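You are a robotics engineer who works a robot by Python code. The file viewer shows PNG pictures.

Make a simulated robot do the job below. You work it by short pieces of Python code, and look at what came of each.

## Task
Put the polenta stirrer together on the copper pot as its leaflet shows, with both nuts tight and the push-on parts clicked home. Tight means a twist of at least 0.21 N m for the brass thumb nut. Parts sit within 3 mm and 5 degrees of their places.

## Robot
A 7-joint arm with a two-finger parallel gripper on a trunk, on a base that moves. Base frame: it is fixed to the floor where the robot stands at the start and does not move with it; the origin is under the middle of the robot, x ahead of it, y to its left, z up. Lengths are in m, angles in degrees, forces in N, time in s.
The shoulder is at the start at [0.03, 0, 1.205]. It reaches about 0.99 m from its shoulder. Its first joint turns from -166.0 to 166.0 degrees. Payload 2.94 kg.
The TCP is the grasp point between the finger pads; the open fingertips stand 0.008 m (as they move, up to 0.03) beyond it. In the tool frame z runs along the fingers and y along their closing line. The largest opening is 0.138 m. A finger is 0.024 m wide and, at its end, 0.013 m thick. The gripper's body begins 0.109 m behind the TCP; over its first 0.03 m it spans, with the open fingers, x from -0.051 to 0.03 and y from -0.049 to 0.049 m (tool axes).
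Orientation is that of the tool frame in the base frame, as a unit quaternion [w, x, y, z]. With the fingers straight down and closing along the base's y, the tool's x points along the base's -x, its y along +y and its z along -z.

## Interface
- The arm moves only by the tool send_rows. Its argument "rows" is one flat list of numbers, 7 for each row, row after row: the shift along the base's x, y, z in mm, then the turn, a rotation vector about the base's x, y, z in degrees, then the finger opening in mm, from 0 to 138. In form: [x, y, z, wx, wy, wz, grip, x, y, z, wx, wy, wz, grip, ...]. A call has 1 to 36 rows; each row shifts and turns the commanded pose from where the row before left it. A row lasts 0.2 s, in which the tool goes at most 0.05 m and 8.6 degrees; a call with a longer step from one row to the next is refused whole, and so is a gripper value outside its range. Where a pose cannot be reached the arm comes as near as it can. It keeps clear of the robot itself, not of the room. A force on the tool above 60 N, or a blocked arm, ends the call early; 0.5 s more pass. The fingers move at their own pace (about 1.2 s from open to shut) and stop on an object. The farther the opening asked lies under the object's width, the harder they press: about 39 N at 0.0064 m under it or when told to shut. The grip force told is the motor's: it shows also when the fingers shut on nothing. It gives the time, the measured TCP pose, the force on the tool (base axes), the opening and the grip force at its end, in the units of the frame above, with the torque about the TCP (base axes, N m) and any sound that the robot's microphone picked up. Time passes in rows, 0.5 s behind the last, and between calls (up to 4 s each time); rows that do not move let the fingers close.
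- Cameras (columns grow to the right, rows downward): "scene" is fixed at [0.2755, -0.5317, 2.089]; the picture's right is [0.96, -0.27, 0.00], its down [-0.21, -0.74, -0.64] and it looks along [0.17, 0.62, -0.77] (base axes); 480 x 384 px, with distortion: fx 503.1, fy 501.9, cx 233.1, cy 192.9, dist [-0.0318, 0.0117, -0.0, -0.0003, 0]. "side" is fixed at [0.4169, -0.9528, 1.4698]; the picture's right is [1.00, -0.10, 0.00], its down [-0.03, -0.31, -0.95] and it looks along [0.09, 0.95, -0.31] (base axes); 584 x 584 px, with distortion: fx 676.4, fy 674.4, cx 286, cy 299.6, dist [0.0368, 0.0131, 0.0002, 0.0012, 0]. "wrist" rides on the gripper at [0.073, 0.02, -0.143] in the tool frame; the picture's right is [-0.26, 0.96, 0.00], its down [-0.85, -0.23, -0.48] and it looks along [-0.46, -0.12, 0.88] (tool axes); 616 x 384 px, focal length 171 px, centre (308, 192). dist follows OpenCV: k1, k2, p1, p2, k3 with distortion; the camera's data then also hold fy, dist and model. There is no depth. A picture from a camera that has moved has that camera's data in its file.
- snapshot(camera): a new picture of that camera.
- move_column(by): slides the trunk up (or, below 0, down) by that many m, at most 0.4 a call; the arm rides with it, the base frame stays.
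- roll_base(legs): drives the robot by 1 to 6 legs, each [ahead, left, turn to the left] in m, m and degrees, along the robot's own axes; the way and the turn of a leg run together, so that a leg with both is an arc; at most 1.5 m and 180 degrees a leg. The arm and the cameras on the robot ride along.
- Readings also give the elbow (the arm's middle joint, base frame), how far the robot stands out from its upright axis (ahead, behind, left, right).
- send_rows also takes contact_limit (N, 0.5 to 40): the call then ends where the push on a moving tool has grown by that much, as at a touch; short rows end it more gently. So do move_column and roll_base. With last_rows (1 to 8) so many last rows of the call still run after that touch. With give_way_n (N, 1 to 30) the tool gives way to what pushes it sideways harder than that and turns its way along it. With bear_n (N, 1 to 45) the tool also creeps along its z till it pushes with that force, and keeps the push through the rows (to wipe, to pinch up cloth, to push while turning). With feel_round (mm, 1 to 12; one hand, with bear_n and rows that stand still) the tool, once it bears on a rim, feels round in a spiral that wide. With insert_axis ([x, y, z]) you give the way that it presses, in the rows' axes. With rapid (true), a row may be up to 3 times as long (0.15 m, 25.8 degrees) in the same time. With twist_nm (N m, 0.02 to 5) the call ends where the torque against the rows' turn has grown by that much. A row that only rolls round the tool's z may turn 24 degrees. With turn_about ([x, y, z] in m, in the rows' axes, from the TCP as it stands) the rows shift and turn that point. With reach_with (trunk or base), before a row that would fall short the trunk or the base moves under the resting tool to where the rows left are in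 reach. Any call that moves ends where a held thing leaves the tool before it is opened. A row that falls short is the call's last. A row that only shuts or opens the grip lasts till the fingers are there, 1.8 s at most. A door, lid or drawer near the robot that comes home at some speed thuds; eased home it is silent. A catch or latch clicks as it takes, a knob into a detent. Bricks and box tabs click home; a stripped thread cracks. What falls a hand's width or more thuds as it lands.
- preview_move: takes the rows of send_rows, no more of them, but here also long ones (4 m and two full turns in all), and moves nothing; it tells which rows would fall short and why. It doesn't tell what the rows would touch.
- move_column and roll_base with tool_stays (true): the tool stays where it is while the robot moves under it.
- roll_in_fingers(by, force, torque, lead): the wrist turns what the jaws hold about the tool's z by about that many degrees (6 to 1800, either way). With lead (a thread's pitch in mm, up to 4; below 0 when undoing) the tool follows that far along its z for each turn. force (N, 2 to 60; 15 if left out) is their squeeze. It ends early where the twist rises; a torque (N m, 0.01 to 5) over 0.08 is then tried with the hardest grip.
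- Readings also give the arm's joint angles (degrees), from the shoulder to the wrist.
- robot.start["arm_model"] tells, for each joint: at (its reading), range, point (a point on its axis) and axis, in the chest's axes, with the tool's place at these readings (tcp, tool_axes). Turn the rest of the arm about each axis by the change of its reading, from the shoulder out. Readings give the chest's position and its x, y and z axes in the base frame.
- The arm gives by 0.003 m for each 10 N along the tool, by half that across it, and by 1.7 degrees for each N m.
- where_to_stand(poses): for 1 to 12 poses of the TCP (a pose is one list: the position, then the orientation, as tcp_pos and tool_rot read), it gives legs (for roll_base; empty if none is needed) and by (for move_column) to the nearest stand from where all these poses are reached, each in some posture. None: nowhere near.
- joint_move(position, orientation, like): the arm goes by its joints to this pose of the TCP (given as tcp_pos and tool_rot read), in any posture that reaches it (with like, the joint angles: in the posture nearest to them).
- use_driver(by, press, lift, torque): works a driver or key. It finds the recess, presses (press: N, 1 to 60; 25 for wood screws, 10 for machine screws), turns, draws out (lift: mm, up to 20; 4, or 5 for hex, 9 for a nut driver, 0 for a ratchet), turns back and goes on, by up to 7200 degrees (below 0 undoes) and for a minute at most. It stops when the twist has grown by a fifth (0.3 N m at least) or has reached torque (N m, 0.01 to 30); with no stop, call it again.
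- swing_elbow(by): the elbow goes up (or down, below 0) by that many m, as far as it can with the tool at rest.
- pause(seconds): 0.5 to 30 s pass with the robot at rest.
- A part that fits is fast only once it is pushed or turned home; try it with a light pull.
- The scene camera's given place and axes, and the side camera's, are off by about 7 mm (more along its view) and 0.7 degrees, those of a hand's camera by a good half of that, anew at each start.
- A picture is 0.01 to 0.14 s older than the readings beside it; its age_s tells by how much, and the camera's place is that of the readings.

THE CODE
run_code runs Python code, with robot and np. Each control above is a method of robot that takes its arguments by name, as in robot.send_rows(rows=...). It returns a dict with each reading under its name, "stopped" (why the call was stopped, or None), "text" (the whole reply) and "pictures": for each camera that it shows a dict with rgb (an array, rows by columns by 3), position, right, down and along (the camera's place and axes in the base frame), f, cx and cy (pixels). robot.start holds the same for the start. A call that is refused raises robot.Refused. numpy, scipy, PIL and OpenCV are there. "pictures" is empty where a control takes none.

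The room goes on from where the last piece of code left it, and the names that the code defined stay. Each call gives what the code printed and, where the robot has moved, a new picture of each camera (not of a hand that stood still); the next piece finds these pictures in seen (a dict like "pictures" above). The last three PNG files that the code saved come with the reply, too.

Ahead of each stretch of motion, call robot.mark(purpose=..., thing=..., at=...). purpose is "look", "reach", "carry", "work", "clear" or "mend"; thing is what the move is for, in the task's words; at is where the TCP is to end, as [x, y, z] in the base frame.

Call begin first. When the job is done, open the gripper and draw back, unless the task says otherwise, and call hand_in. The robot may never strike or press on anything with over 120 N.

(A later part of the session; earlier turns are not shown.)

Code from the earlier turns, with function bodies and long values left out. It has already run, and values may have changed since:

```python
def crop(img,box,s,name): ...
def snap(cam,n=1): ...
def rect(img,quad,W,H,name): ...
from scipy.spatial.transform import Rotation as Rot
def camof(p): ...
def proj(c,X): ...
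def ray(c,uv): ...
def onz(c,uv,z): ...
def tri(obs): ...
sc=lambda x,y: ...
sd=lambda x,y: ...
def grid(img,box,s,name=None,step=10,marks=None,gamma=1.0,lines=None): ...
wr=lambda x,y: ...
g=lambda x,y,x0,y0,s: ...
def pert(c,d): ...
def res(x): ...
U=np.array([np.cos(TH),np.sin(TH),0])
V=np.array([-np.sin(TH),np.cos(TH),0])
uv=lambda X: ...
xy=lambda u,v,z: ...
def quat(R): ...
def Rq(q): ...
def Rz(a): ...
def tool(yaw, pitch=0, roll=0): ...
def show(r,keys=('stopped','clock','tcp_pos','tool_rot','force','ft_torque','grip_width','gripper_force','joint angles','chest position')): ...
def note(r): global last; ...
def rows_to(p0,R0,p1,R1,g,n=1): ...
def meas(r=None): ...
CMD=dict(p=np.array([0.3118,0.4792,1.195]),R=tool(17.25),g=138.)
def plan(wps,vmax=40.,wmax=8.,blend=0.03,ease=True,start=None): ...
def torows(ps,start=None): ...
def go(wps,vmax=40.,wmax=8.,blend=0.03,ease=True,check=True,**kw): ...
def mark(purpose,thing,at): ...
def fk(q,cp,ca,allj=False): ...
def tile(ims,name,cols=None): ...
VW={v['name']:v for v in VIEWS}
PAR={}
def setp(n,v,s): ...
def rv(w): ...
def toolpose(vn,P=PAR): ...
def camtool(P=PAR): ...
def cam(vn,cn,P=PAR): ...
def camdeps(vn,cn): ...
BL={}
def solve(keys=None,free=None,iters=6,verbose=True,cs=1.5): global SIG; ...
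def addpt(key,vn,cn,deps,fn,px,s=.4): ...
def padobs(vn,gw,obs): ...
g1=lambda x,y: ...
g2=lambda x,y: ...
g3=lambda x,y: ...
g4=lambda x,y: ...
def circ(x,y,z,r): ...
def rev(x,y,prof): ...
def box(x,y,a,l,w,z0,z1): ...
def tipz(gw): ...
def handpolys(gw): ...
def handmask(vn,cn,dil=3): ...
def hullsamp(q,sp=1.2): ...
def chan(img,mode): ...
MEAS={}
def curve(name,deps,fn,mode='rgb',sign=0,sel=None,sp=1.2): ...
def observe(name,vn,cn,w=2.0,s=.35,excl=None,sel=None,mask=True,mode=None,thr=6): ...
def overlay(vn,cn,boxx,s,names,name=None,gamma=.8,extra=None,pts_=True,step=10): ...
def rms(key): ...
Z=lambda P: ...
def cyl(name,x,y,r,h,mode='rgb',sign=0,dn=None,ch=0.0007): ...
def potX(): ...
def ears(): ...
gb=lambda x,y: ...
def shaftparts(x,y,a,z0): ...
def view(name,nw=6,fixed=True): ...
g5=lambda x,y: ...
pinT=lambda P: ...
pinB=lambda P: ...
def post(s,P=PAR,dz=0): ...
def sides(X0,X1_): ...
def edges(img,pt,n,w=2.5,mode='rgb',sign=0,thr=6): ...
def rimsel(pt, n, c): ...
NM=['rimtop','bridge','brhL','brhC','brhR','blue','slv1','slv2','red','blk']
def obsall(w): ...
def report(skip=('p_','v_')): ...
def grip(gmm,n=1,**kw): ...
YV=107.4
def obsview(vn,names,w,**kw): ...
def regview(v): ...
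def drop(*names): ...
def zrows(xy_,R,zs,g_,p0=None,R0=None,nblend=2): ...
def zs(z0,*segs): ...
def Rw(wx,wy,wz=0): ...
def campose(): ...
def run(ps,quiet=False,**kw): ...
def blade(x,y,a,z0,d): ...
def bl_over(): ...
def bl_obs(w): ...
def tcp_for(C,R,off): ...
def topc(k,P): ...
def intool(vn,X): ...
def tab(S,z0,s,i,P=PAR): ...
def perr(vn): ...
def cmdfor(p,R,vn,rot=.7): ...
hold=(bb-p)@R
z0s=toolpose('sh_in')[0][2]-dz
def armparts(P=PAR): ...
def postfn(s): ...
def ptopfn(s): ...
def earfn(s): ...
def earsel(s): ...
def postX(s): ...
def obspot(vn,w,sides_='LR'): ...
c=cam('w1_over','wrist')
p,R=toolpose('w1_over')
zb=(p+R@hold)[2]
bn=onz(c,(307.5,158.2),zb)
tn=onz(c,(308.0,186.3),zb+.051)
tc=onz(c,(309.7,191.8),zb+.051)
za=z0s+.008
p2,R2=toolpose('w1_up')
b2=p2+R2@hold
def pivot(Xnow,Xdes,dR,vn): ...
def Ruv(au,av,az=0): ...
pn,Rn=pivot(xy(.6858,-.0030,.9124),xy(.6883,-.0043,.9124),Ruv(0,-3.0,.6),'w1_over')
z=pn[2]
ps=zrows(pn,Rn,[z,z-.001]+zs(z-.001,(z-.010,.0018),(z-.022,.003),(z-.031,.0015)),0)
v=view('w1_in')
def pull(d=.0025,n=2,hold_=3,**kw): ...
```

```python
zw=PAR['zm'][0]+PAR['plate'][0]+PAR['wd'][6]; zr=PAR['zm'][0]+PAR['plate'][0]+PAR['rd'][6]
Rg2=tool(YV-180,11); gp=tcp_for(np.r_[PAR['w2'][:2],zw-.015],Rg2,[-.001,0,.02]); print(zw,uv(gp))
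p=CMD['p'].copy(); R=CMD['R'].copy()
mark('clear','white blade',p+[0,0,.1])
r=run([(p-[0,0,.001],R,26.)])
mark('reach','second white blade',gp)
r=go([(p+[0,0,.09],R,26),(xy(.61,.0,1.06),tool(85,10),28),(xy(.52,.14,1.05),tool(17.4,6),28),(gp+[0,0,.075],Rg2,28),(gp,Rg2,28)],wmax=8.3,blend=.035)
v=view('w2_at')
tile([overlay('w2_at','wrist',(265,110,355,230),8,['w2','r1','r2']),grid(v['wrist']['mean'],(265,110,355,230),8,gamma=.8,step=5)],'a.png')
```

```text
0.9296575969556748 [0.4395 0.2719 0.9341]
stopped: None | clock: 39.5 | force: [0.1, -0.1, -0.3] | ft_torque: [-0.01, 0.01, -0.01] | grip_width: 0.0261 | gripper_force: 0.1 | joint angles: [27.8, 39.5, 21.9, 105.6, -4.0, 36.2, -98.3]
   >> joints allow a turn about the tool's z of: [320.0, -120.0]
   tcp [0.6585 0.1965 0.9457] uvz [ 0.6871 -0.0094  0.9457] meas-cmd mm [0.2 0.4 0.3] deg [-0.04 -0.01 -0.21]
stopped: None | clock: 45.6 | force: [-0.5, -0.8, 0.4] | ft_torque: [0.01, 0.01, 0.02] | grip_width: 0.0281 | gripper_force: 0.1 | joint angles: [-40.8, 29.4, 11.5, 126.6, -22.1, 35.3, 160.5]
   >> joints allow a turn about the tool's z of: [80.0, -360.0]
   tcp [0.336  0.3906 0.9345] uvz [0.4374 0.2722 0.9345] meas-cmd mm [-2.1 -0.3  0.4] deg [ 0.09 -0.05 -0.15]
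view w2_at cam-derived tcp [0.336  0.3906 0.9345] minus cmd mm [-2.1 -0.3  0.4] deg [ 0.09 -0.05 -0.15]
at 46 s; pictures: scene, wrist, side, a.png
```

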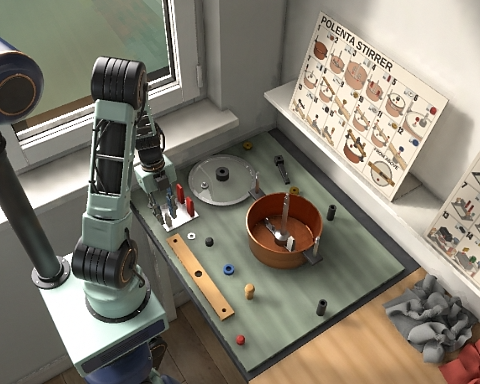

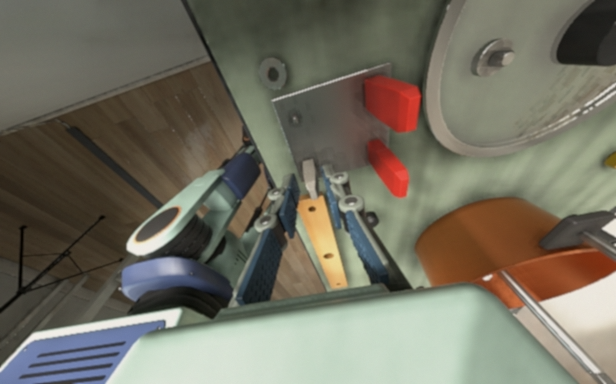

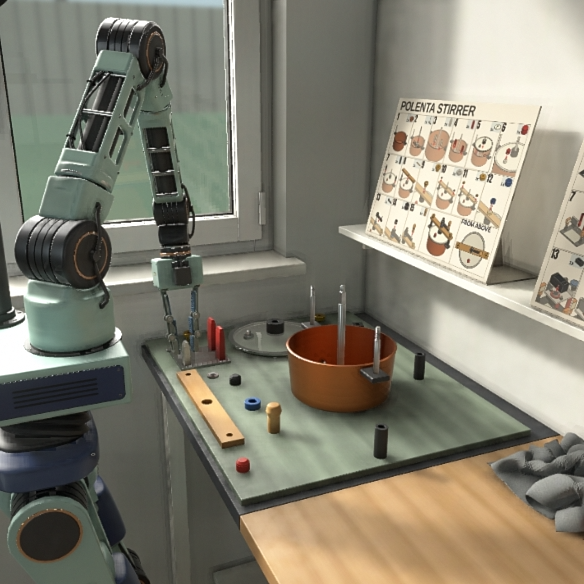

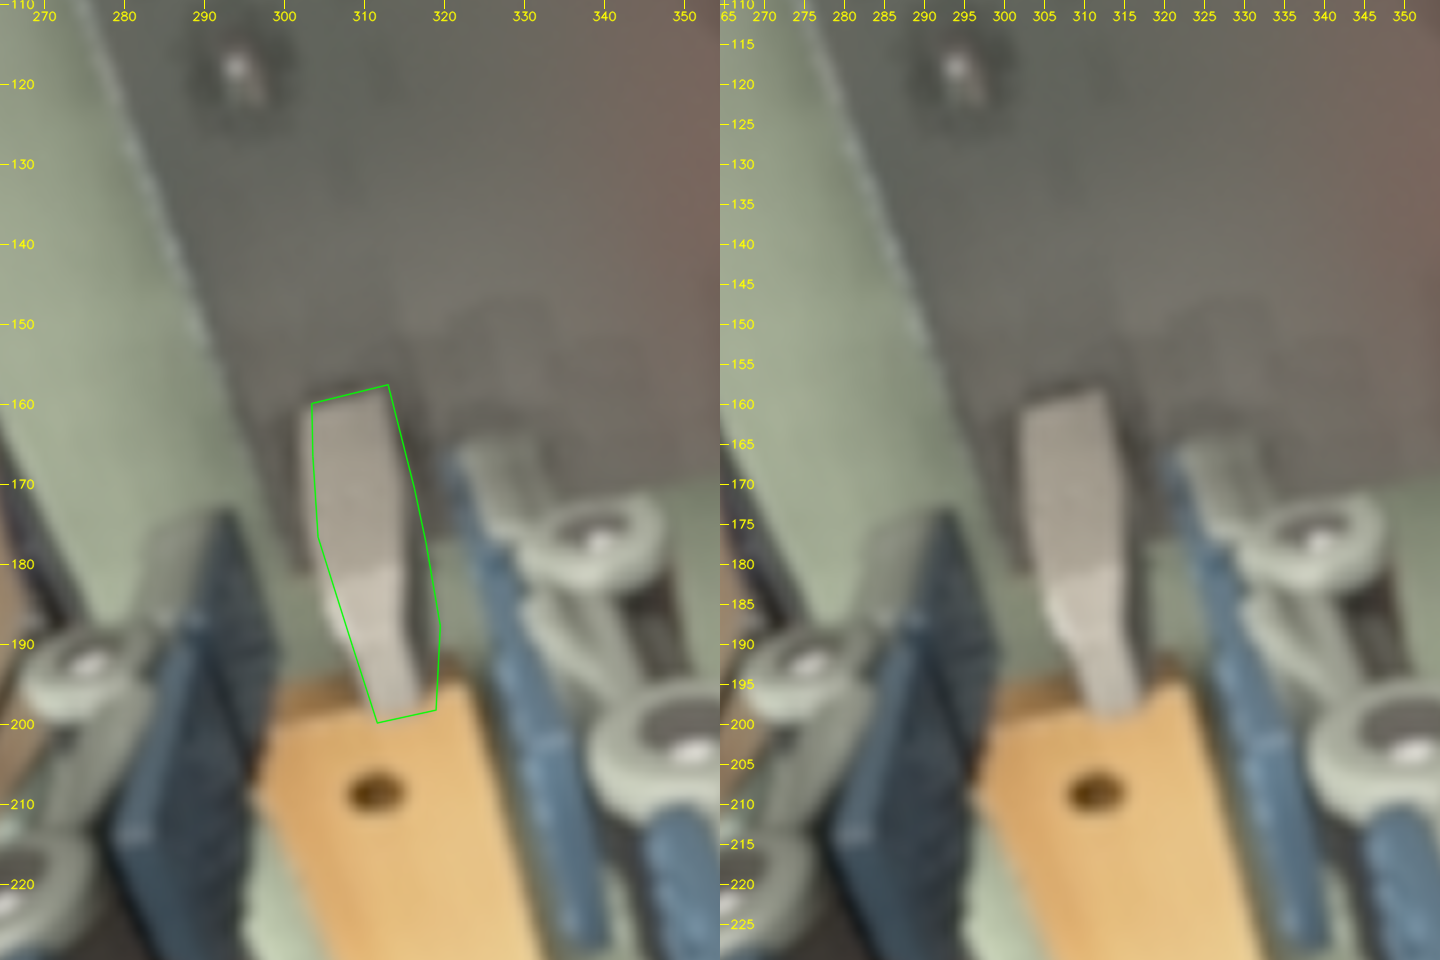

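```python
setp('brc',[.0006],.00005); PAR['brd'][:2]=[.3035,.0386]
padobs('w2_at',.0281,{('wrist',1,-1):(294.0,172.3),('wrist',1,1):(319.8,165.6),('wrist',-1,-1):(299.7,191.5)})
def reweight(names,f):
    for k in list(BL):
        if k[0]=='cv' and k[1] in names:
            m,n,sg=MEAS[k]; sg*=f
for w in (2,1.3):
    obsview('w2_at',['bridge','brhL','brhC','r1','r2','rimtop'],w); solve(iters=3)
reweight(['r1','r2','w1','w2'],2.0); solve(iters=4)
for k in('he','wf','v_w2_at','v_w1_over','v_sh_over','pot','pota','posth','zm','brd','padg','tip28','side','scene'): print(k,PAR[k],SIG[k])
c=cam('w2_at','wrist'); p,R=toolpose('w2_at'); zb=PAR['zm'][0]+PAR['plate'][0]
print('tool',uv(p),'bottom near',uv(onz(c,(307.0,159.4),zb)),'top far',uv(onz(c,(313.5,199),zb+.051)),'model',uv(np.r_[PAR['w2'][:2],zb]))
overlay('w2_at','wrist',(230,0,616,300),4,['w2','r1','r2','bridge','brhL','brhC','rimtop','earL','postL'],'a.png');
```

```text
solve: n 266 res 7597 mean cost 0.128 iters 3
solve: n 266 res 7593 mean cost 0.123 iters 3
solve: n 266 res 7593 mean cost 0.103 iters 4
he [ 0.0017 -0.0029  0.0011  0.0015 -0.0026  0.0021] [0.0005 0.0005 0.0006 0.0002 0.0001 0.0005]
wf [0.0019] [0.0007]
v_w2_at [-0.0004 -0.0004  0.0011  0.0006  0.     -0.0005] [0.0008 0.0007 0.0006 0.0003 0.0003 0.0003]
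v_w1_over [-0.002   0.0009  0.0002 -0.0013  0.0004 -0.0009] [0.0005 0.0006 0.0004 0.0002 0.0002 0.0002]
v_sh_over [-0.0008  0.0005 -0.001   0.     -0.0007 -0.0001] [0.0006 0.0006 0.0004 0.0002 0.0003 0.0002]
pot [0.6453 0.2393] [0.0002 0.0002]
pota [1.8707] [0.0007]
posth [0.1811] [0.0004]
zm [0.8718] [0.0005]
brd [0.3041 0.0396 0.0124 0.1321 0.0099 0.0055] [0.0003 0.0001 0.0001 0.0001 0.     0.    ]
padg [0.0005] [0.0001]
tip28 [0.0294] [0.0008]
side [ 0.0071 -0.0075 -0.0005 -0.0019 -0.0026  0.0011] [0.0006 0.0007 0.0005 0.001  0.0009 0.001 ]
scene [ 0.0004 -0.0015 -0.0018  0.0045  0.0033  0.006 ] [0.0014 0.0011 0.0008 0.0016 0.0016 0.0016]
tool [0.4381 0.272  0.934 ] bottom near [0.4389 0.2759 0.8781] top far [0.4384 0.2581 0.9291] model [0.4393 0.2671 0.8781]
at 46 s; pictures: a.png
```

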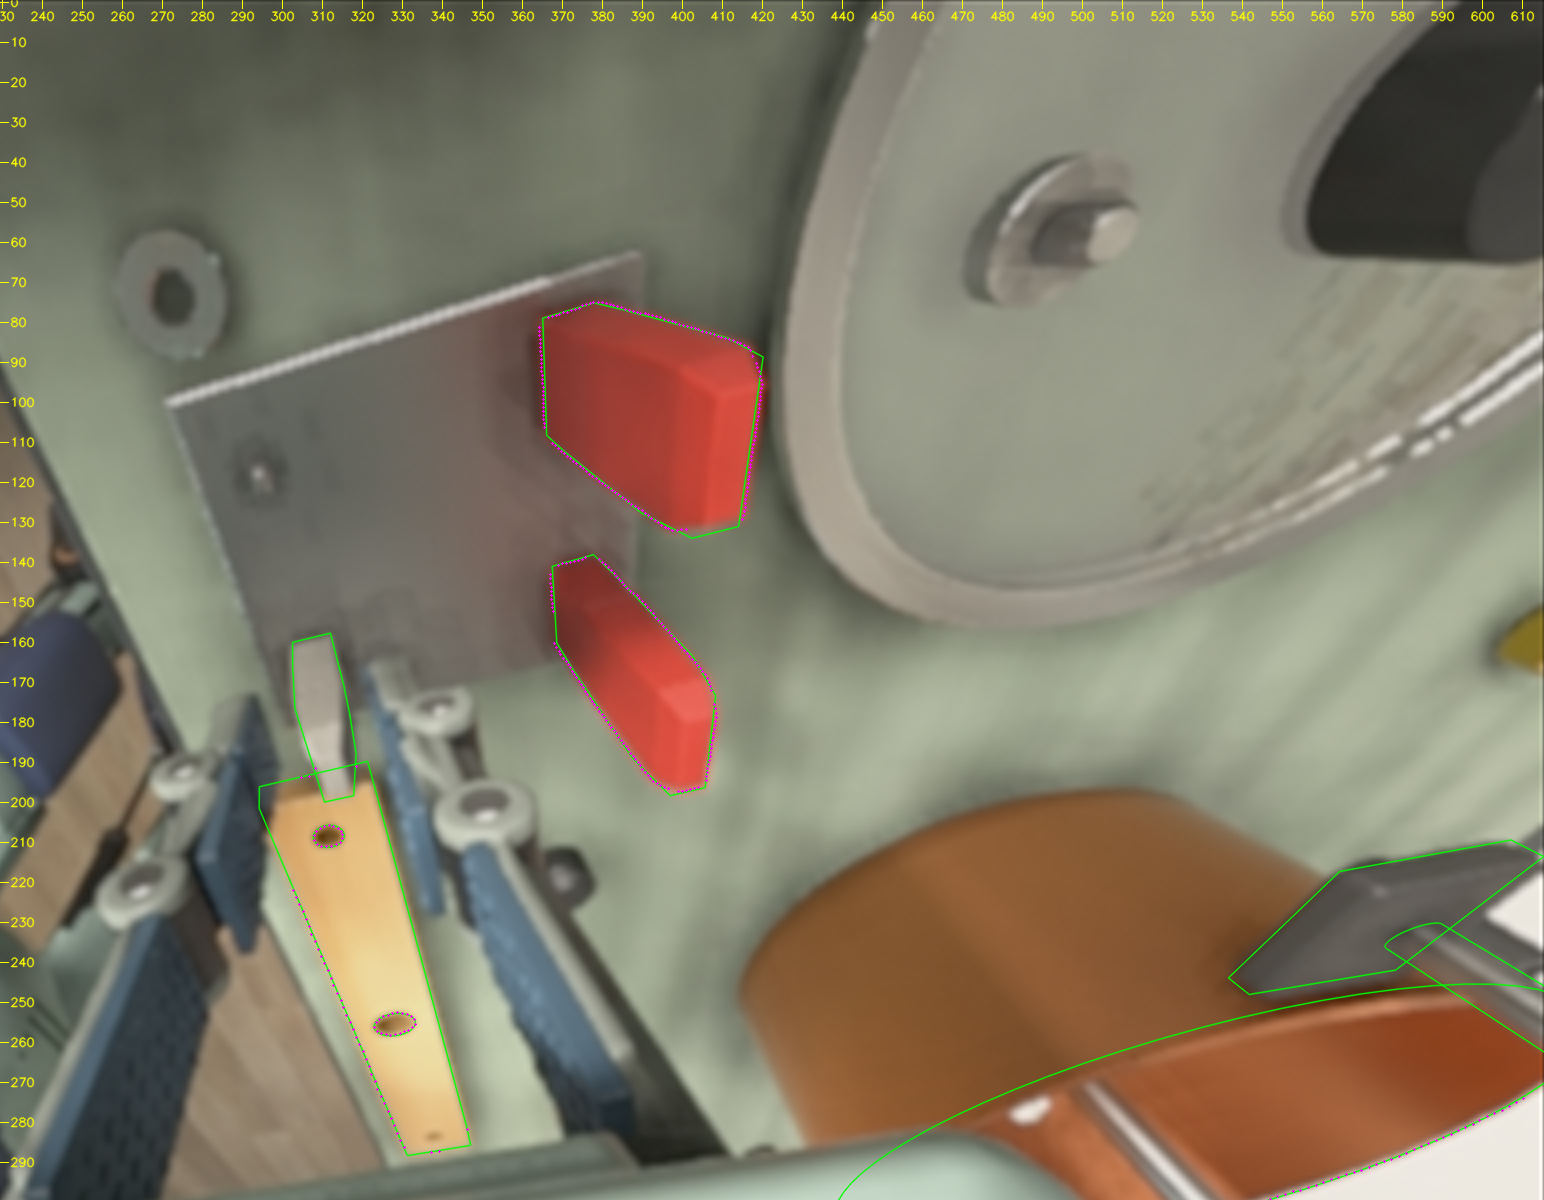

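```python
pn=CMD['p']+U*.0007
r=run([(pn,CMD['R'].copy(),20.),(pn,CMD['R'].copy(),0.)])
v=view('w2_grip',nw=4,fixed=False)
assert 0.010<r['grip_width']<0.014
for w in (2,1.3): obsview('w2_grip',['bridge','brhL','brhC','r1','r2','rimtop'],w); solve(iters=3,free=['v_w2_grip'],verbose=False)
p,R=toolpose('w2_grip'); hold=(xy(.4387,.267,zb)-p)@R; print(hold); hold[1]=0
tabp=np.r_[PAR['pot'],0]+V*PAR['tabs'][0]+[0,0,z0s+PAR['tabs'][6]+.006]
tp=tcp_for(tabp,Rg2,hold); print(uv(tp))
mark('carry','second white blade',tp-[0,0,.027])
r=go([(CMD['p']+[0,0,.03],None,0),(xy(.455,.25,1.04),Rg2,0),(xy(.60,uv(tp)[1]+.003,1.052),Rg2,0),(np.r_[tp[:2],1.05],Rg2,0),(tp,Rg2,0)],blend=.04,vmax=36)
v=view('w2_over')
def potview(vn,names=NM,sd_='LR',skip=()):
    for w in (2.5,1.3):
        obsview(vn,[k for k in names if k not in skip],w); obspot(vn,w,sd_); solve(iters=3,free=['v_'+vn],verbose=False)
    print('view corr',PAR['v_'+vn],'tool',uv(toolpose(vn)[0]))
potview('w2_over',['rimtop','r1','r2','bridge','brhL','brhC','slv1'],'L')
p,R=toolpose('w2_over'); b_=p+R@hold
E=armparts()+[blade(b_[0],b_[1],np.radians(YV),b_[2],PAR['wd'])]
tile([overlay('w2_over','wrist',(285,125,330,205),14,[],extra=E,step=5),grid(v['wrist']['mean'],(285,125,330,205),14,gamma=.7,step=5)],'b.png')
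overlay('w2_over','wrist',(100,0,530,300),3.6,['rimtop','r1','r2','bridge','brhL','brhC','slv1','earL','postL','ptopL'],'a.png');
```

```text
stopped: None | clock: 46.9 | force: [0.4, -0.4, 0.6] | ft_torque: [0.01, 0.02, -0.02] | grip_width: 0.0128 | gripper_force: 39.3 | joint angles: [-42.1, 29.3, 9.9, 126.4, -20.8, 35.1, 159.2]
   >> joints allow a turn about the tool's z of: [80.0, -360.0]
   tcp [0.3374 0.3918 0.9341] uvz [0.4392 0.273  0.9341] meas-cmd mm [-1.3  0.7 -0. ] deg [ 0.02 -0.04 -0.15]
view w2_grip cam-derived tcp [0.3374 0.3918 0.9341] minus cmd mm [-1.3  0.7 -0. ] deg [ 0.02 -0.04 -0.15]
[ 0.0056 -0.0008  0.0552]
[0.6873 0.0803 0.9682]
stopped: None | clock: 50.6 | force: [0.9, 0.5, -0.5] | ft_torque: [0.01, 0.01, 0.01] | grip_width: 0.0128 | gripper_force: 38.9 | joint angles: [-12.0, 36.6, 0.1, 102.2, -15.6, 44.6, 113.5]
   >> joints allow a turn about the tool's z of: [120.0, -320.0]
   tcp [0.6299 0.2808 0.9677] uvz [0.6851 0.0796 0.9677] meas-cmd mm [-2.  -1.4 -0.5] deg [ 0.01 -0.08 -0.1 ]
view w2_over cam-derived tcp [0.6299 0.2808 0.9677] minus cmd mm [-2.  -1.4 -0.5] deg [ 0.01 -0.08 -0.1 ]
view corr [ 0.0012 -0.0007 -0.0025  0.0006  0.0002 -0.0002] tool [0.6856 0.0798 0.9674]
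at 51 s; pictures: scene, wrist, side, b.png, a.png
```

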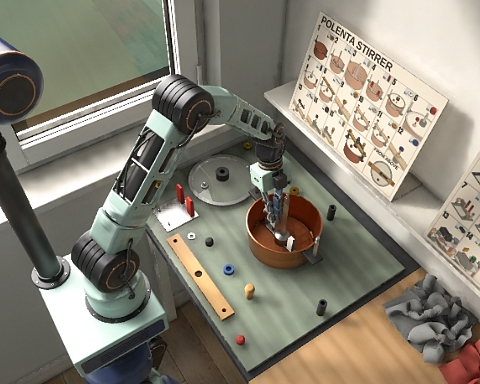

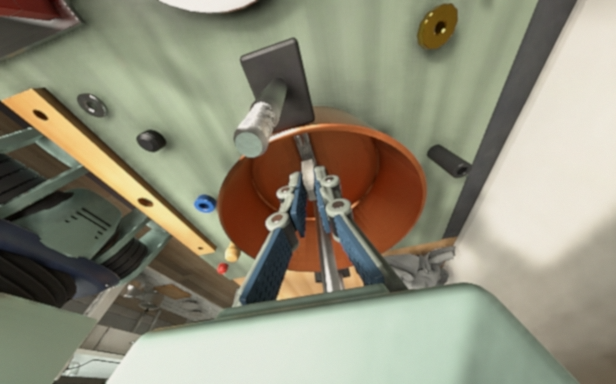

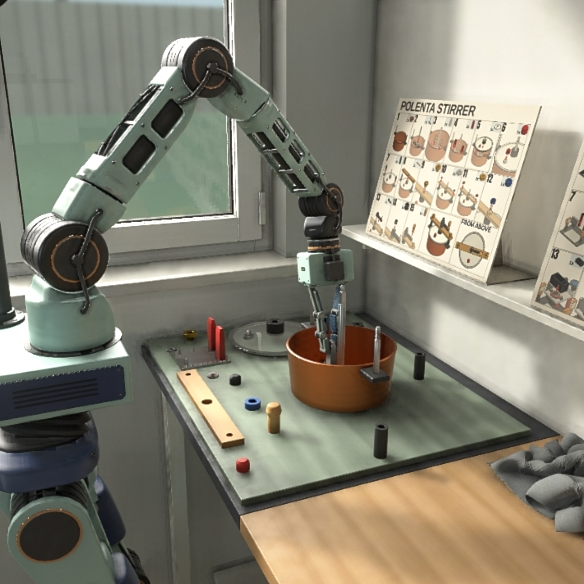

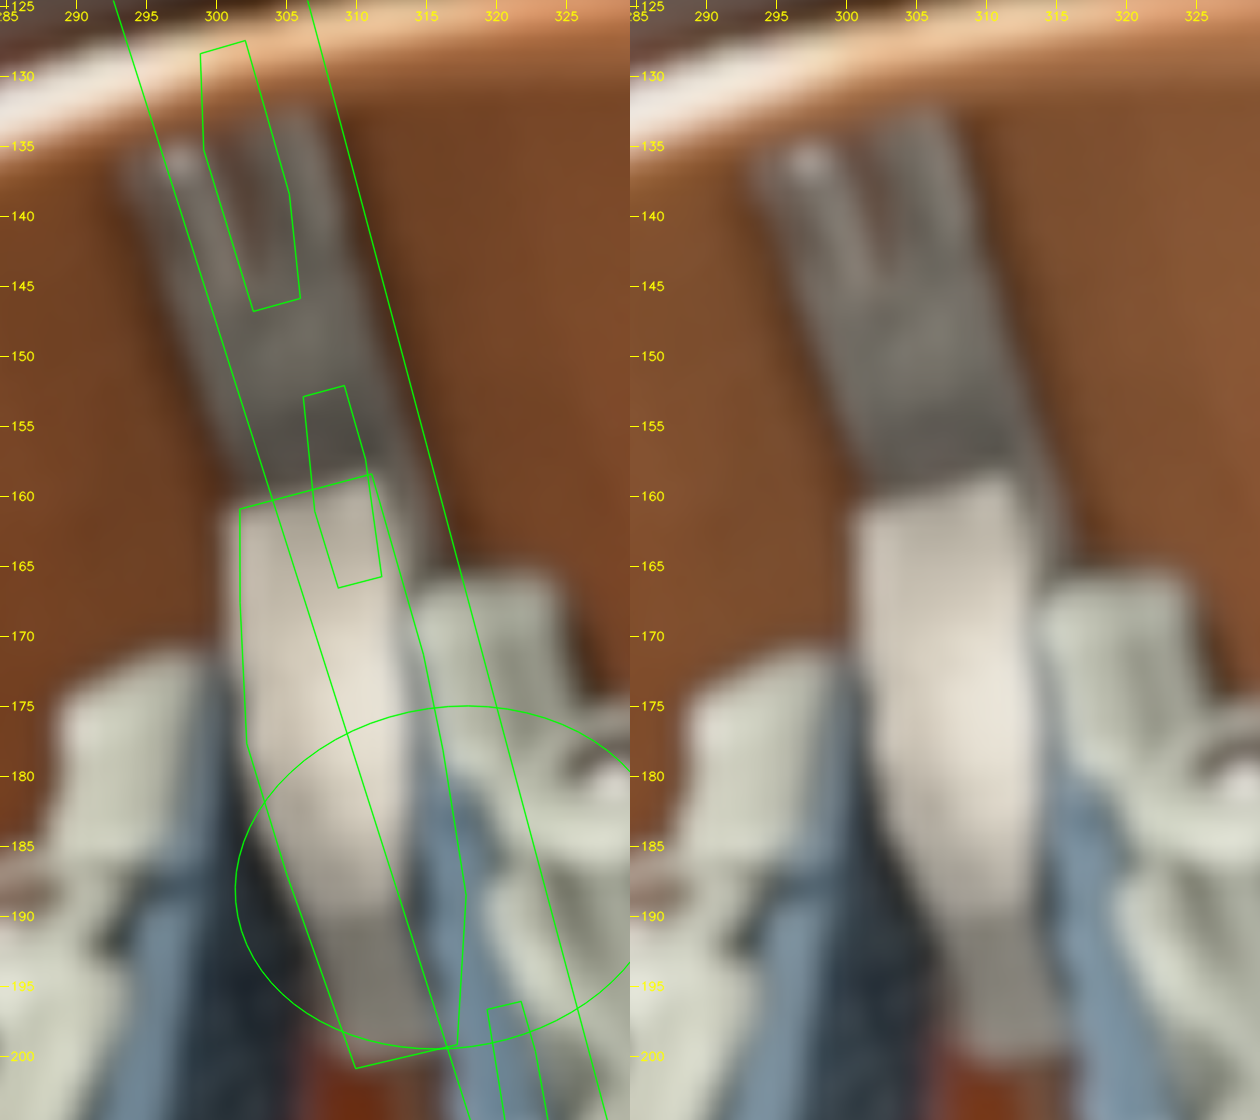

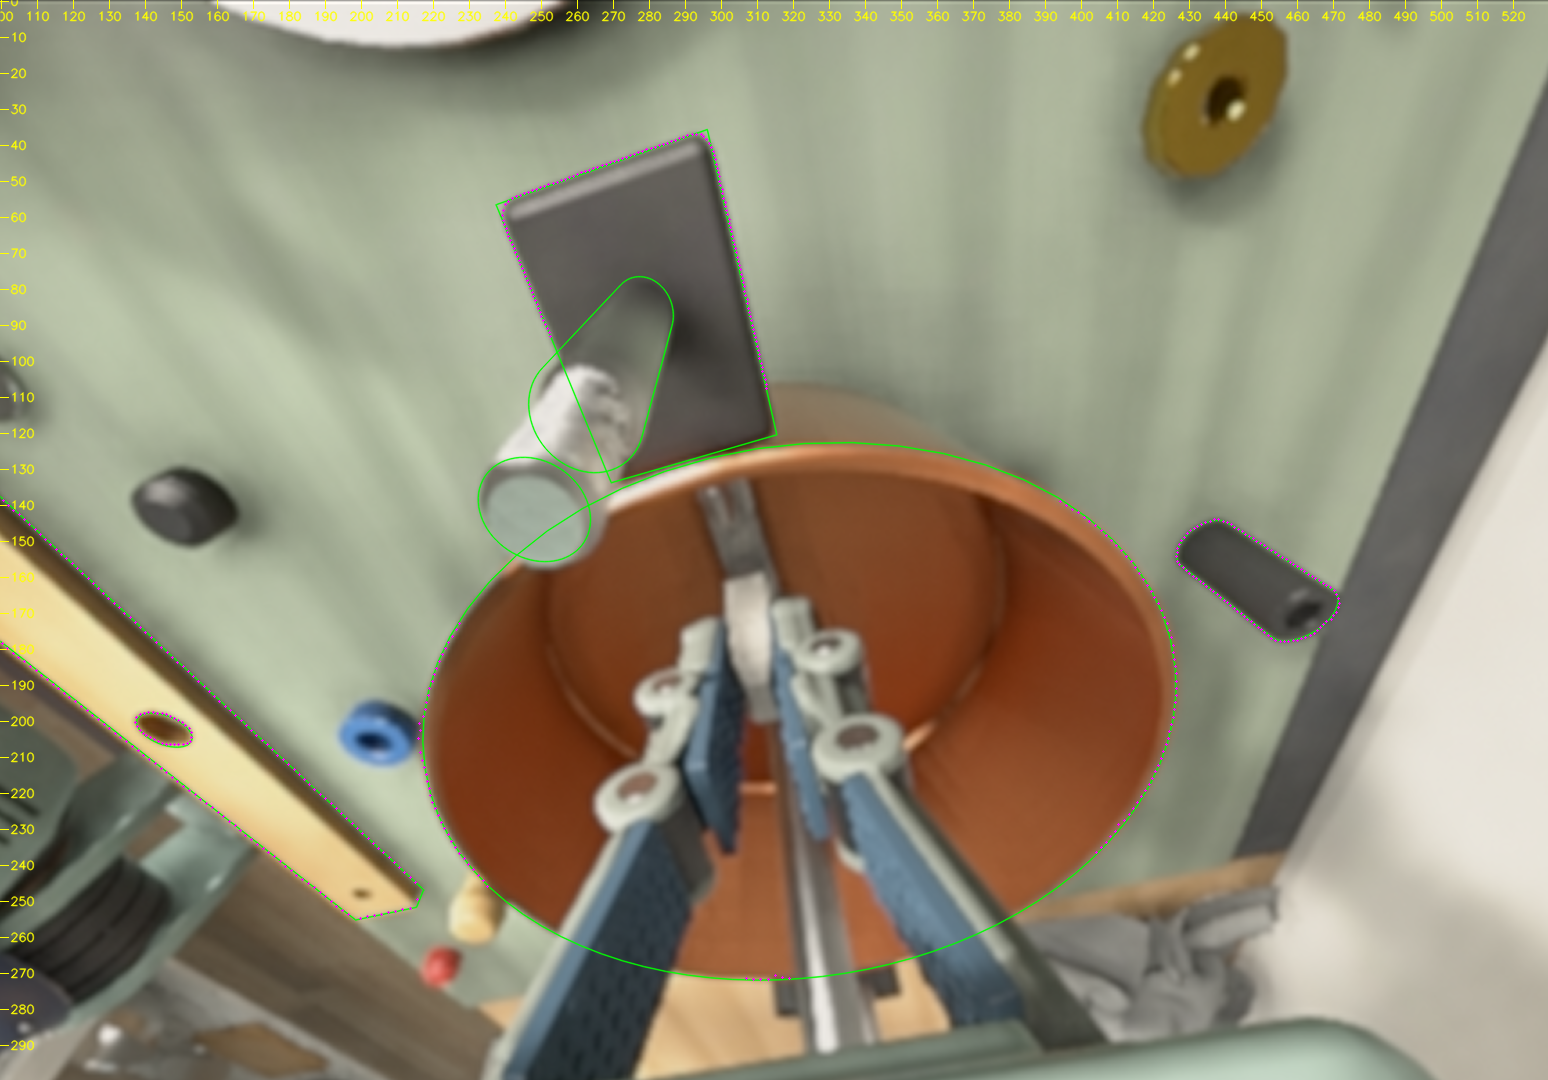

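```python
c=cam('w2_over','wrist'); p,R=toolpose('w2_over'); zb_=(p+R@hold)[2]; print('tool',uv(p),'blade bottom z',zb_)
print('bottom near',uv(onz(c,(306.2,159.6),zb_)),'top near',uv(onz(c,(309.6,189.9),zb_+.051)),'top far',uv(onz(c,(312.3,200.1),zb_+.051)))
for px in ((301.5,140),(304.6,150),(306.9,157)): print('arm line',uv(onz(c,px,z0s+.005)))
for px in ((297.6,136),(301,144.5)): print('outer tab top',uv(onz(c,px,z0s+.03)))
curve('armp',['sp','armd'],lambda P:box(*P['sp'][:3],*P['armd'],P['sp'][3]+.001,P['sp'][3]+.008),'rgb',sp=1.)
def fitarm(vn,y0,y1):
    setp('sp',[*PAR['pot'],PAR['sp'][2],z0s],[.0004,.0004,.1,.0005]); drop('armp')
    for w in (3,1.5,1.2):
        observe('armp',vn,'wrist',w,sel=lambda pt,n,c:(pt[:,1]>y0)&(pt[:,1]<y1),mask=False,thr=3); solve(free=['sp','armd'],verbose=False)
    S=PAR['sp']; e=np.array([np.cos(S[2]),np.sin(S[2])]); print('arm az',np.degrees(S[2]),PAR['armd'],'centre',uv(np.r_[S[:2],0]))
    T={(s,i):np.r_[S[:2]+e*s*PAR['tabs'][i],S[3]+PAR['tabs'][6]] for s in(-1,1) for i in(0,1)}
    for k in T: print(k,uv(T[k]))
    return T
T=fitarm('w2_over',137,158)
overlay('w2_over','wrist',(285,125,330,175),14,['armp'],'a.png',extra=armparts()[:4],step=5);
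```

```text
tool [0.6856 0.0798 0.9674] blade bottom z 0.9121506301513027
bottom near [0.6856 0.0841 0.9122] top near [0.6852 0.0789 0.9632] top far [0.6844 0.0654 0.9632]
arm line [0.6842 0.0964 0.8819]
arm line [0.6843 0.0822 0.8819]
arm line [0.6845 0.0715 0.8819]
outer tab top [0.6837 0.112  0.9069]
outer tab top [0.6845 0.1015 0.9069]
arm az 107.9889320279907 [0.1721 0.0154] centre [0.6854 0.0354 0.    ]
(-1, 0) [ 0.6858 -0.0044  0.9072]
(-1, 1) [ 0.6861 -0.0346  0.9072]
(1, 0) [0.6849 0.0752 0.9072]
(1, 1) [0.6846 0.1054 0.9072]
at 51 s; pictures: a.png
```

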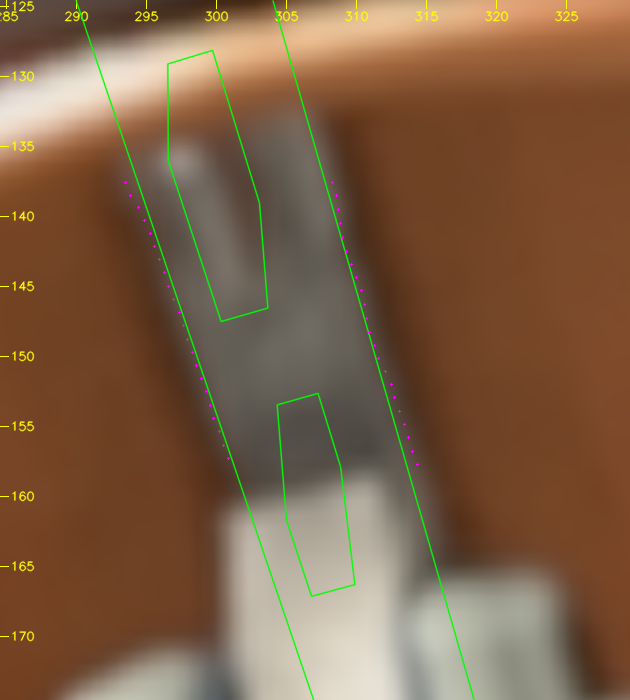

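```python
pn,Rn=pivot(xy(.6856,.0748,.912),xy(.6847,.0755,.912),Ruv(0,.6,.8),'w2_over'); print(uv(pn),uv(CMD['p']))
z=pn[2]
mark('work','second white blade',pn-[0,0,.027])
ps=zrows(pn,Rn,[z-.001]+zs(z-.001,(z-.010,.0018),(z-.022,.003),(z-.031,.0015)),0)
r=run(ps,contact_limit=7)
```

```text
[0.6869 0.081  0.9682] [0.6873 0.0803 0.9682]
stopped: stopped in row 16: the force on the tool changed by as much as was asked; the commanded pose now lies on the row's line, as far along as the tool got | clock: 54.2 | force: [0.6, 0.7, 1.1] | ft_torque: [0.03, -0.09, 0.04] | grip_width: 0.0128 | gripper_force: 38.7 | joint angles: [-12.4, 39.7, -0.3, 101.8, -15.8, 42.1, 113.3]
   >> joints allow a turn about the tool's z of: [120.0, -320.0] / heard: snap / stopped in row 16: the force on the tool changed by as much as was asked; the commanded pose now lies on the row's line, as far along as the tool got
   tcp [0.6291 0.2833 0.9419] uvz [0.685  0.0822 0.9419] meas-cmd mm [-2.2  0.6  0. ] deg [ 0.08 -0.27 -0.08]
at 54 s; pictures: scene, wrist, side
```

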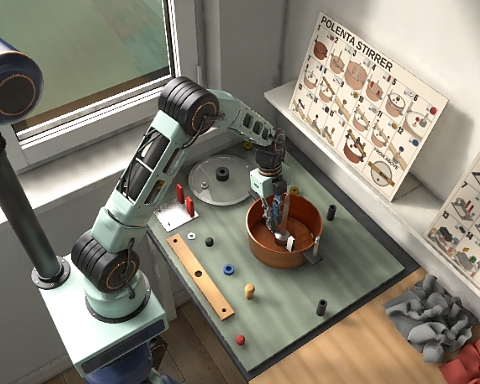

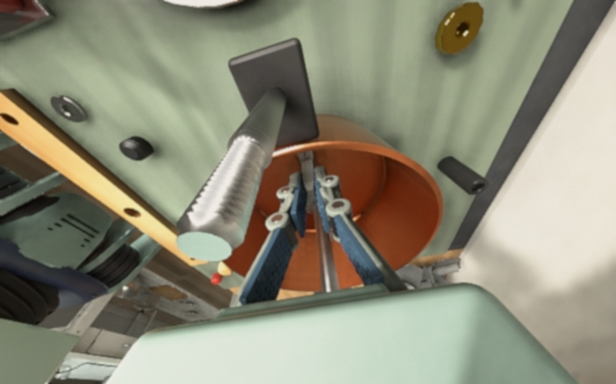

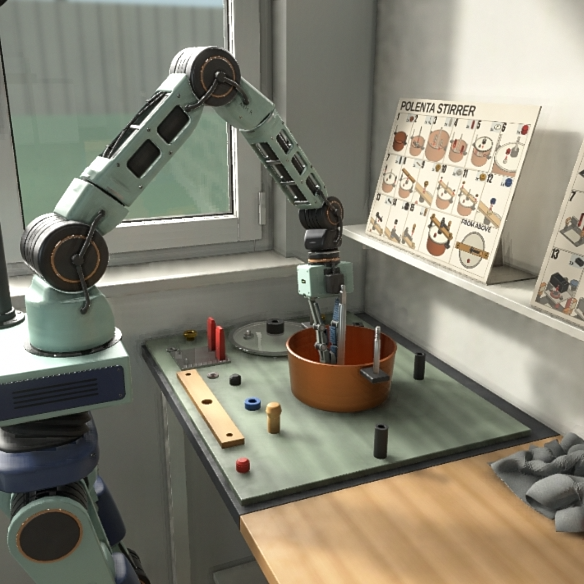

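```python
def meanf(r):
    return np.array(r.get('mean force',r['force']))
r=pull(); print(meanf(r)); assert meanf(r)[2]<-1.5
p=CMD['p'].copy(); R=CMD['R'].copy()
Rg3=tool(YV-180,3); gp=tcp_for(np.r_[PAR['r2'][:2],zr-.017],Rg3,[0,0,.02])+U*.0012; print(zr,uv(gp))
mark('clear','second white blade',p+[0,0,.1])
r=run([(p-[0,0,.001],R,26.)])
mark('reach','red blade',gp)
r=go([(p+[0,0,.095],R,26),(xy(.60,.13,1.05),tool(YV-180,7),28),(gp+[0,0,.075],Rg3,28),(gp,Rg3,28)],blend=.035)
v=view('r2_at')
potview('r2_at',['rimtop','r1','bridge','brhL','brhC','blk'],'')
tile([overlay('r2_at','wrist',(275,130,345,220),10,['r1','r2'],step=5),grid(v['wrist']['mean'],(275,130,345,220),10,gamma=.8,step=5)],'a.png')
```

```text
stopped: None | clock: 55.3 | force: [0.5, 0.9, -3.8] | ft_torque: [0.13, 0.0, -0.04] | grip_width: 0.0128 | gripper_force: 38.7 | joint angles: [-12.1, 39.6, -0.1, 101.6, -15.5, 42.5, 112.9]
   >> mean force: [0.08, 0.34, -3.86] / joints allow a turn about the tool's z of: [120.0, -320.0]
   tcp [0.6306 0.2839 0.9429] uvz [0.6866 0.0823 0.9429] meas-cmd mm [-0.7  1.2 -1.5] deg [ 0.3   0.04 -0.11]
[ 0.08  0.34 -3.86]
0.9494961953620527 [0.5169 0.2674 0.9525]
stopped: None | clock: 56.0 | force: [0.2, 0.1, 0.4] | ft_torque: [0.02, 0.0, 0.02] | grip_width: 0.0263 | gripper_force: 0.0 | joint angles: [-12.0, 39.5, -0.1, 101.5, -15.4, 42.6, 112.8]
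   >> joints allow a turn about the tool's z of: [120.0, -320.0]
   tcp [0.6302 0.2821 0.9437] uvz [0.6858 0.0807 0.9437] meas-cmd mm [-1.1 -0.6  0.2] deg [ 0.32  0.06 -0.05]
stopped: None | clock: 59.1 | force: [-0.8, -0.3, 0.1] | ft_torque: [0.03, 0.0, 0.0] | grip_width: 0.0277 | gripper_force: 0.1 | joint angles: [-31.9, 28.3, 8.0, 121.2, -11.5, 33.3, 138.7]
   >> joints allow a turn about the tool's z of: [100.0, -360.0]
   tcp [0.4108 0.4096 0.9536] uvz [0.5145 0.268  0.9536] meas-cmd mm [-2.5 -0.1  1.1] deg [-0.17 -0.05 -0.13]
view r2_at cam-derived tcp [0.4108 0.4096 0.9536] minus cmd mm [-2.5 -0.1  1.1] deg [-0.17 -0.05 -0.13]
view corr [ 0.0004  0.0003 -0.001   0.0022  0.0005 -0.0009] tool [0.5166 0.2679 0.9526]
at 59 s; pictures: scene, wrist, side, a.png
```

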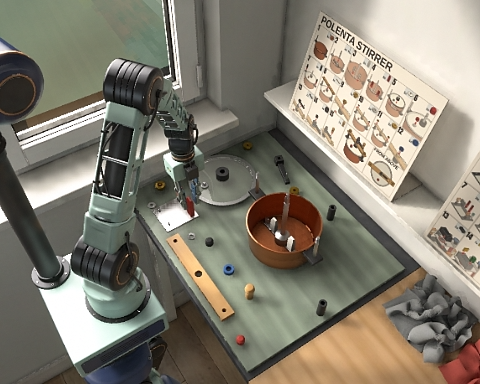

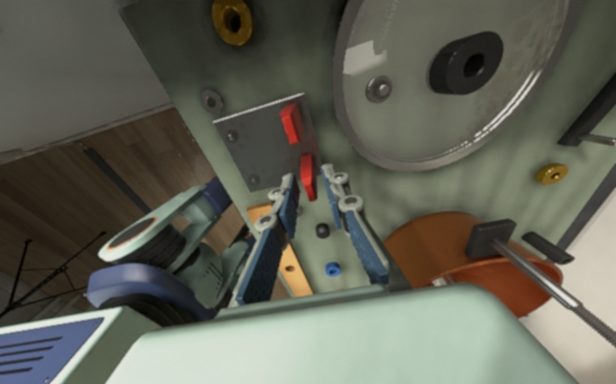

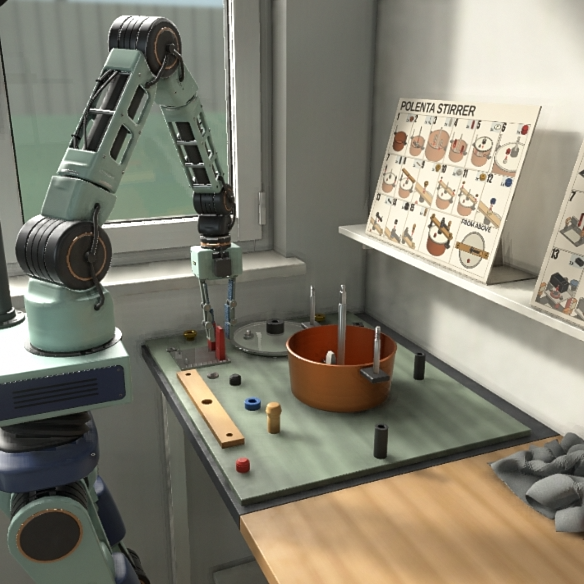

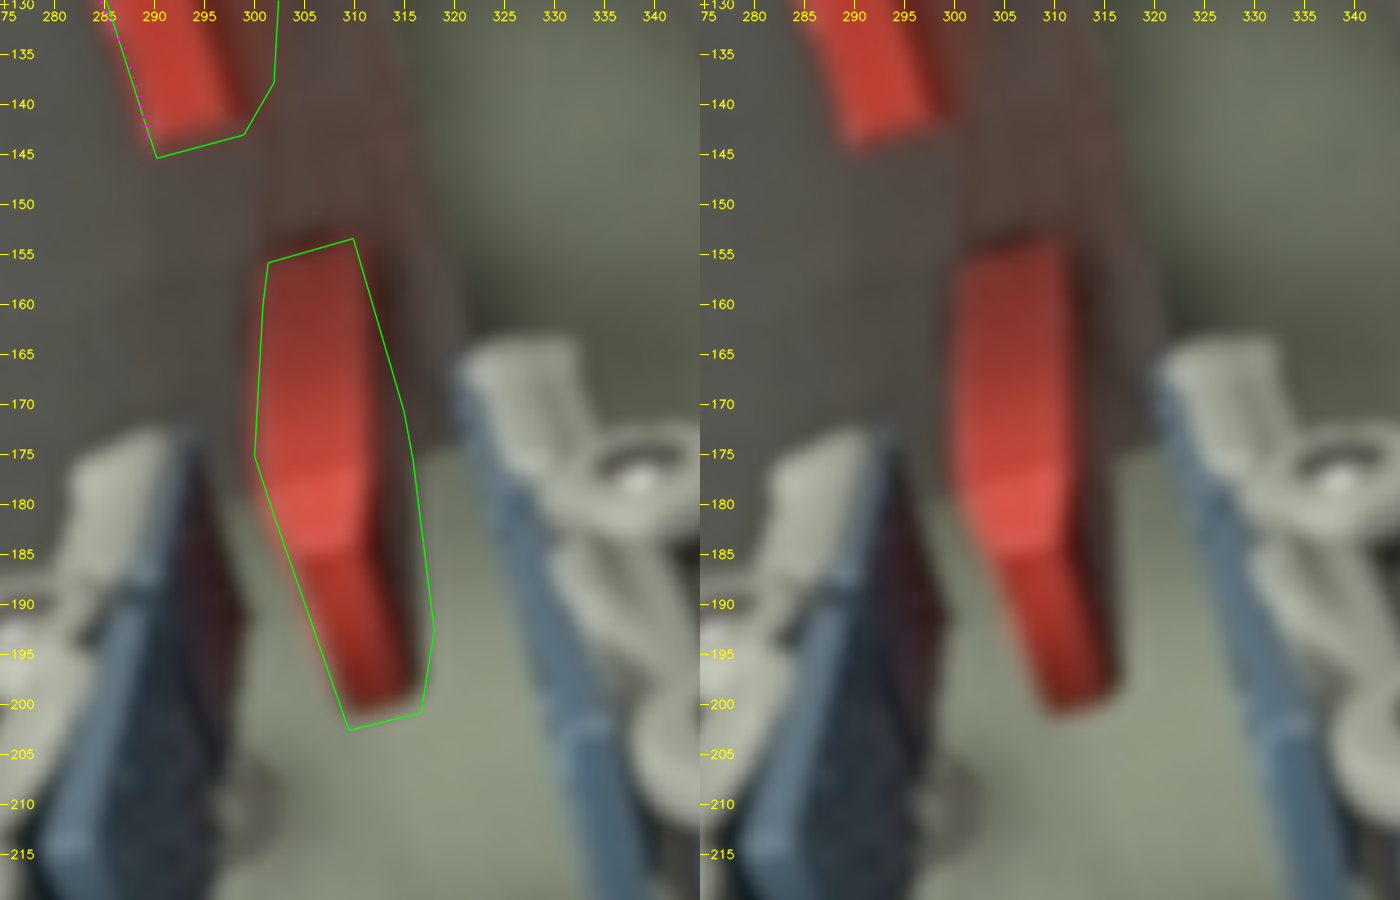

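```python
ct=camtool(); 
def tool_onz(px,z): return onz(camtool(),px,z)
print(proj(ct,[.012,0,.0295]),tool_onz((305.6,169.5),.0295))
dy=tool_onz((305.6,169.5),.0295)[1]
pn=CMD['p']+CMD['R'][:,1]*dy
r=run([(pn,CMD['R'].copy(),20.),(pn,CMD['R'].copy(),0.)])
v=view('r2_grip',nw=4,fixed=False)
assert 0.010<r['grip_width']<0.016
p,R=toolpose('r2_grip'); hold=(np.r_[PAR['r2'][:2],.8783]-p)@R; print(hold); hold[1]=0
tabp=xy(.685,.1058,z0s+PAR['tabs'][6]+.0065)
tp=tcp_for(tabp,Rg3,hold)+U*.0018; print(uv(tp))
mark('carry','red blade',tp-[0,0,.027])
r=go([(CMD['p']+[0,0,.03],None,0),(xy(.53,.245,1.065),Rg3,0),(xy(.615,uv(tp)[1]+.003,1.072),Rg3,0),(np.r_[tp[:2],1.07],Rg3,0),(tp,Rg3,0)],blend=.04,vmax=36)
v=view('r2_over')
potview('r2_over',['rimtop','bridge','brhL','brhC','slv1','blk'],'L')
p,R=toolpose('r2_over'); b_=p+R@hold
E=armparts()+[blade(b_[0],b_[1],np.radians(YV),b_[2],PAR['rd'])]
tile([overlay('r2_over','wrist',(283,128,333,208),14,[],extra=E,step=5),grid(v['wrist']['mean'],(283,128,333,208),14,gamma=.7,step=5)],'b.png')
```

```text
[[306.8845 169.0293]] [ 0.0118 -0.0015  0.0295]
stopped: None | clock: 60.0 | force: [-1.2, -0.6, 0.0] | ft_torque: [0.01, 0.0, -0.02] | grip_width: 0.0112 | gripper_force: 38.8 | joint angles: [-32.0, 28.2, 7.9, 121.5, -11.5, 33.1, 138.7]
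   >> joints allow a turn about the tool's z of: [100.0, -360.0]
   tcp [0.4104 0.4091 0.9531] uvz [0.5139 0.2676 0.9531] meas-cmd mm [-1.5 -0.2  0.6] deg [-0.19 -0.07 -0.11]
view r2_grip cam-derived tcp [0.4104 0.4091 0.9531] minus cmd mm [-1.5 -0.2  0.6] deg [-0.19 -0.07 -0.11]
[0.0029 0.0018 0.0748]
[0.6868 0.1068 0.9882]
stopped: None | clock: 63.2 | force: [0.0, 0.8, -0.9] | ft_torque: [0.0, -0.02, 0.0] | grip_width: 0.0112 | gripper_force: 38.4 | joint angles: [-9.1, 33.9, 2.3, 101.9, -6.1, 45.0, 105.4]
   >> joints allow a turn about the tool's z of: [120.0, -320.0]
   tcp [0.6227 0.3085 0.9877] uvz [0.6865 0.1081 0.9877] meas-cmd mm [-0.7  1.2 -0.6] deg [ 0.03 -0.   -0.11]
view r2_over cam-derived tcp [0.6227 0.3085 0.9877] minus cmd mm [-0.7  1.2 -0.6] deg [ 0.03 -0.   -0.11]
view corr [-0.0001 -0.0003 -0.0005  0.0002 -0.0005 -0.0004] tool [0.6865 0.1076 0.9873]
at 63 s; pictures: scene, wrist, side, b.png
```

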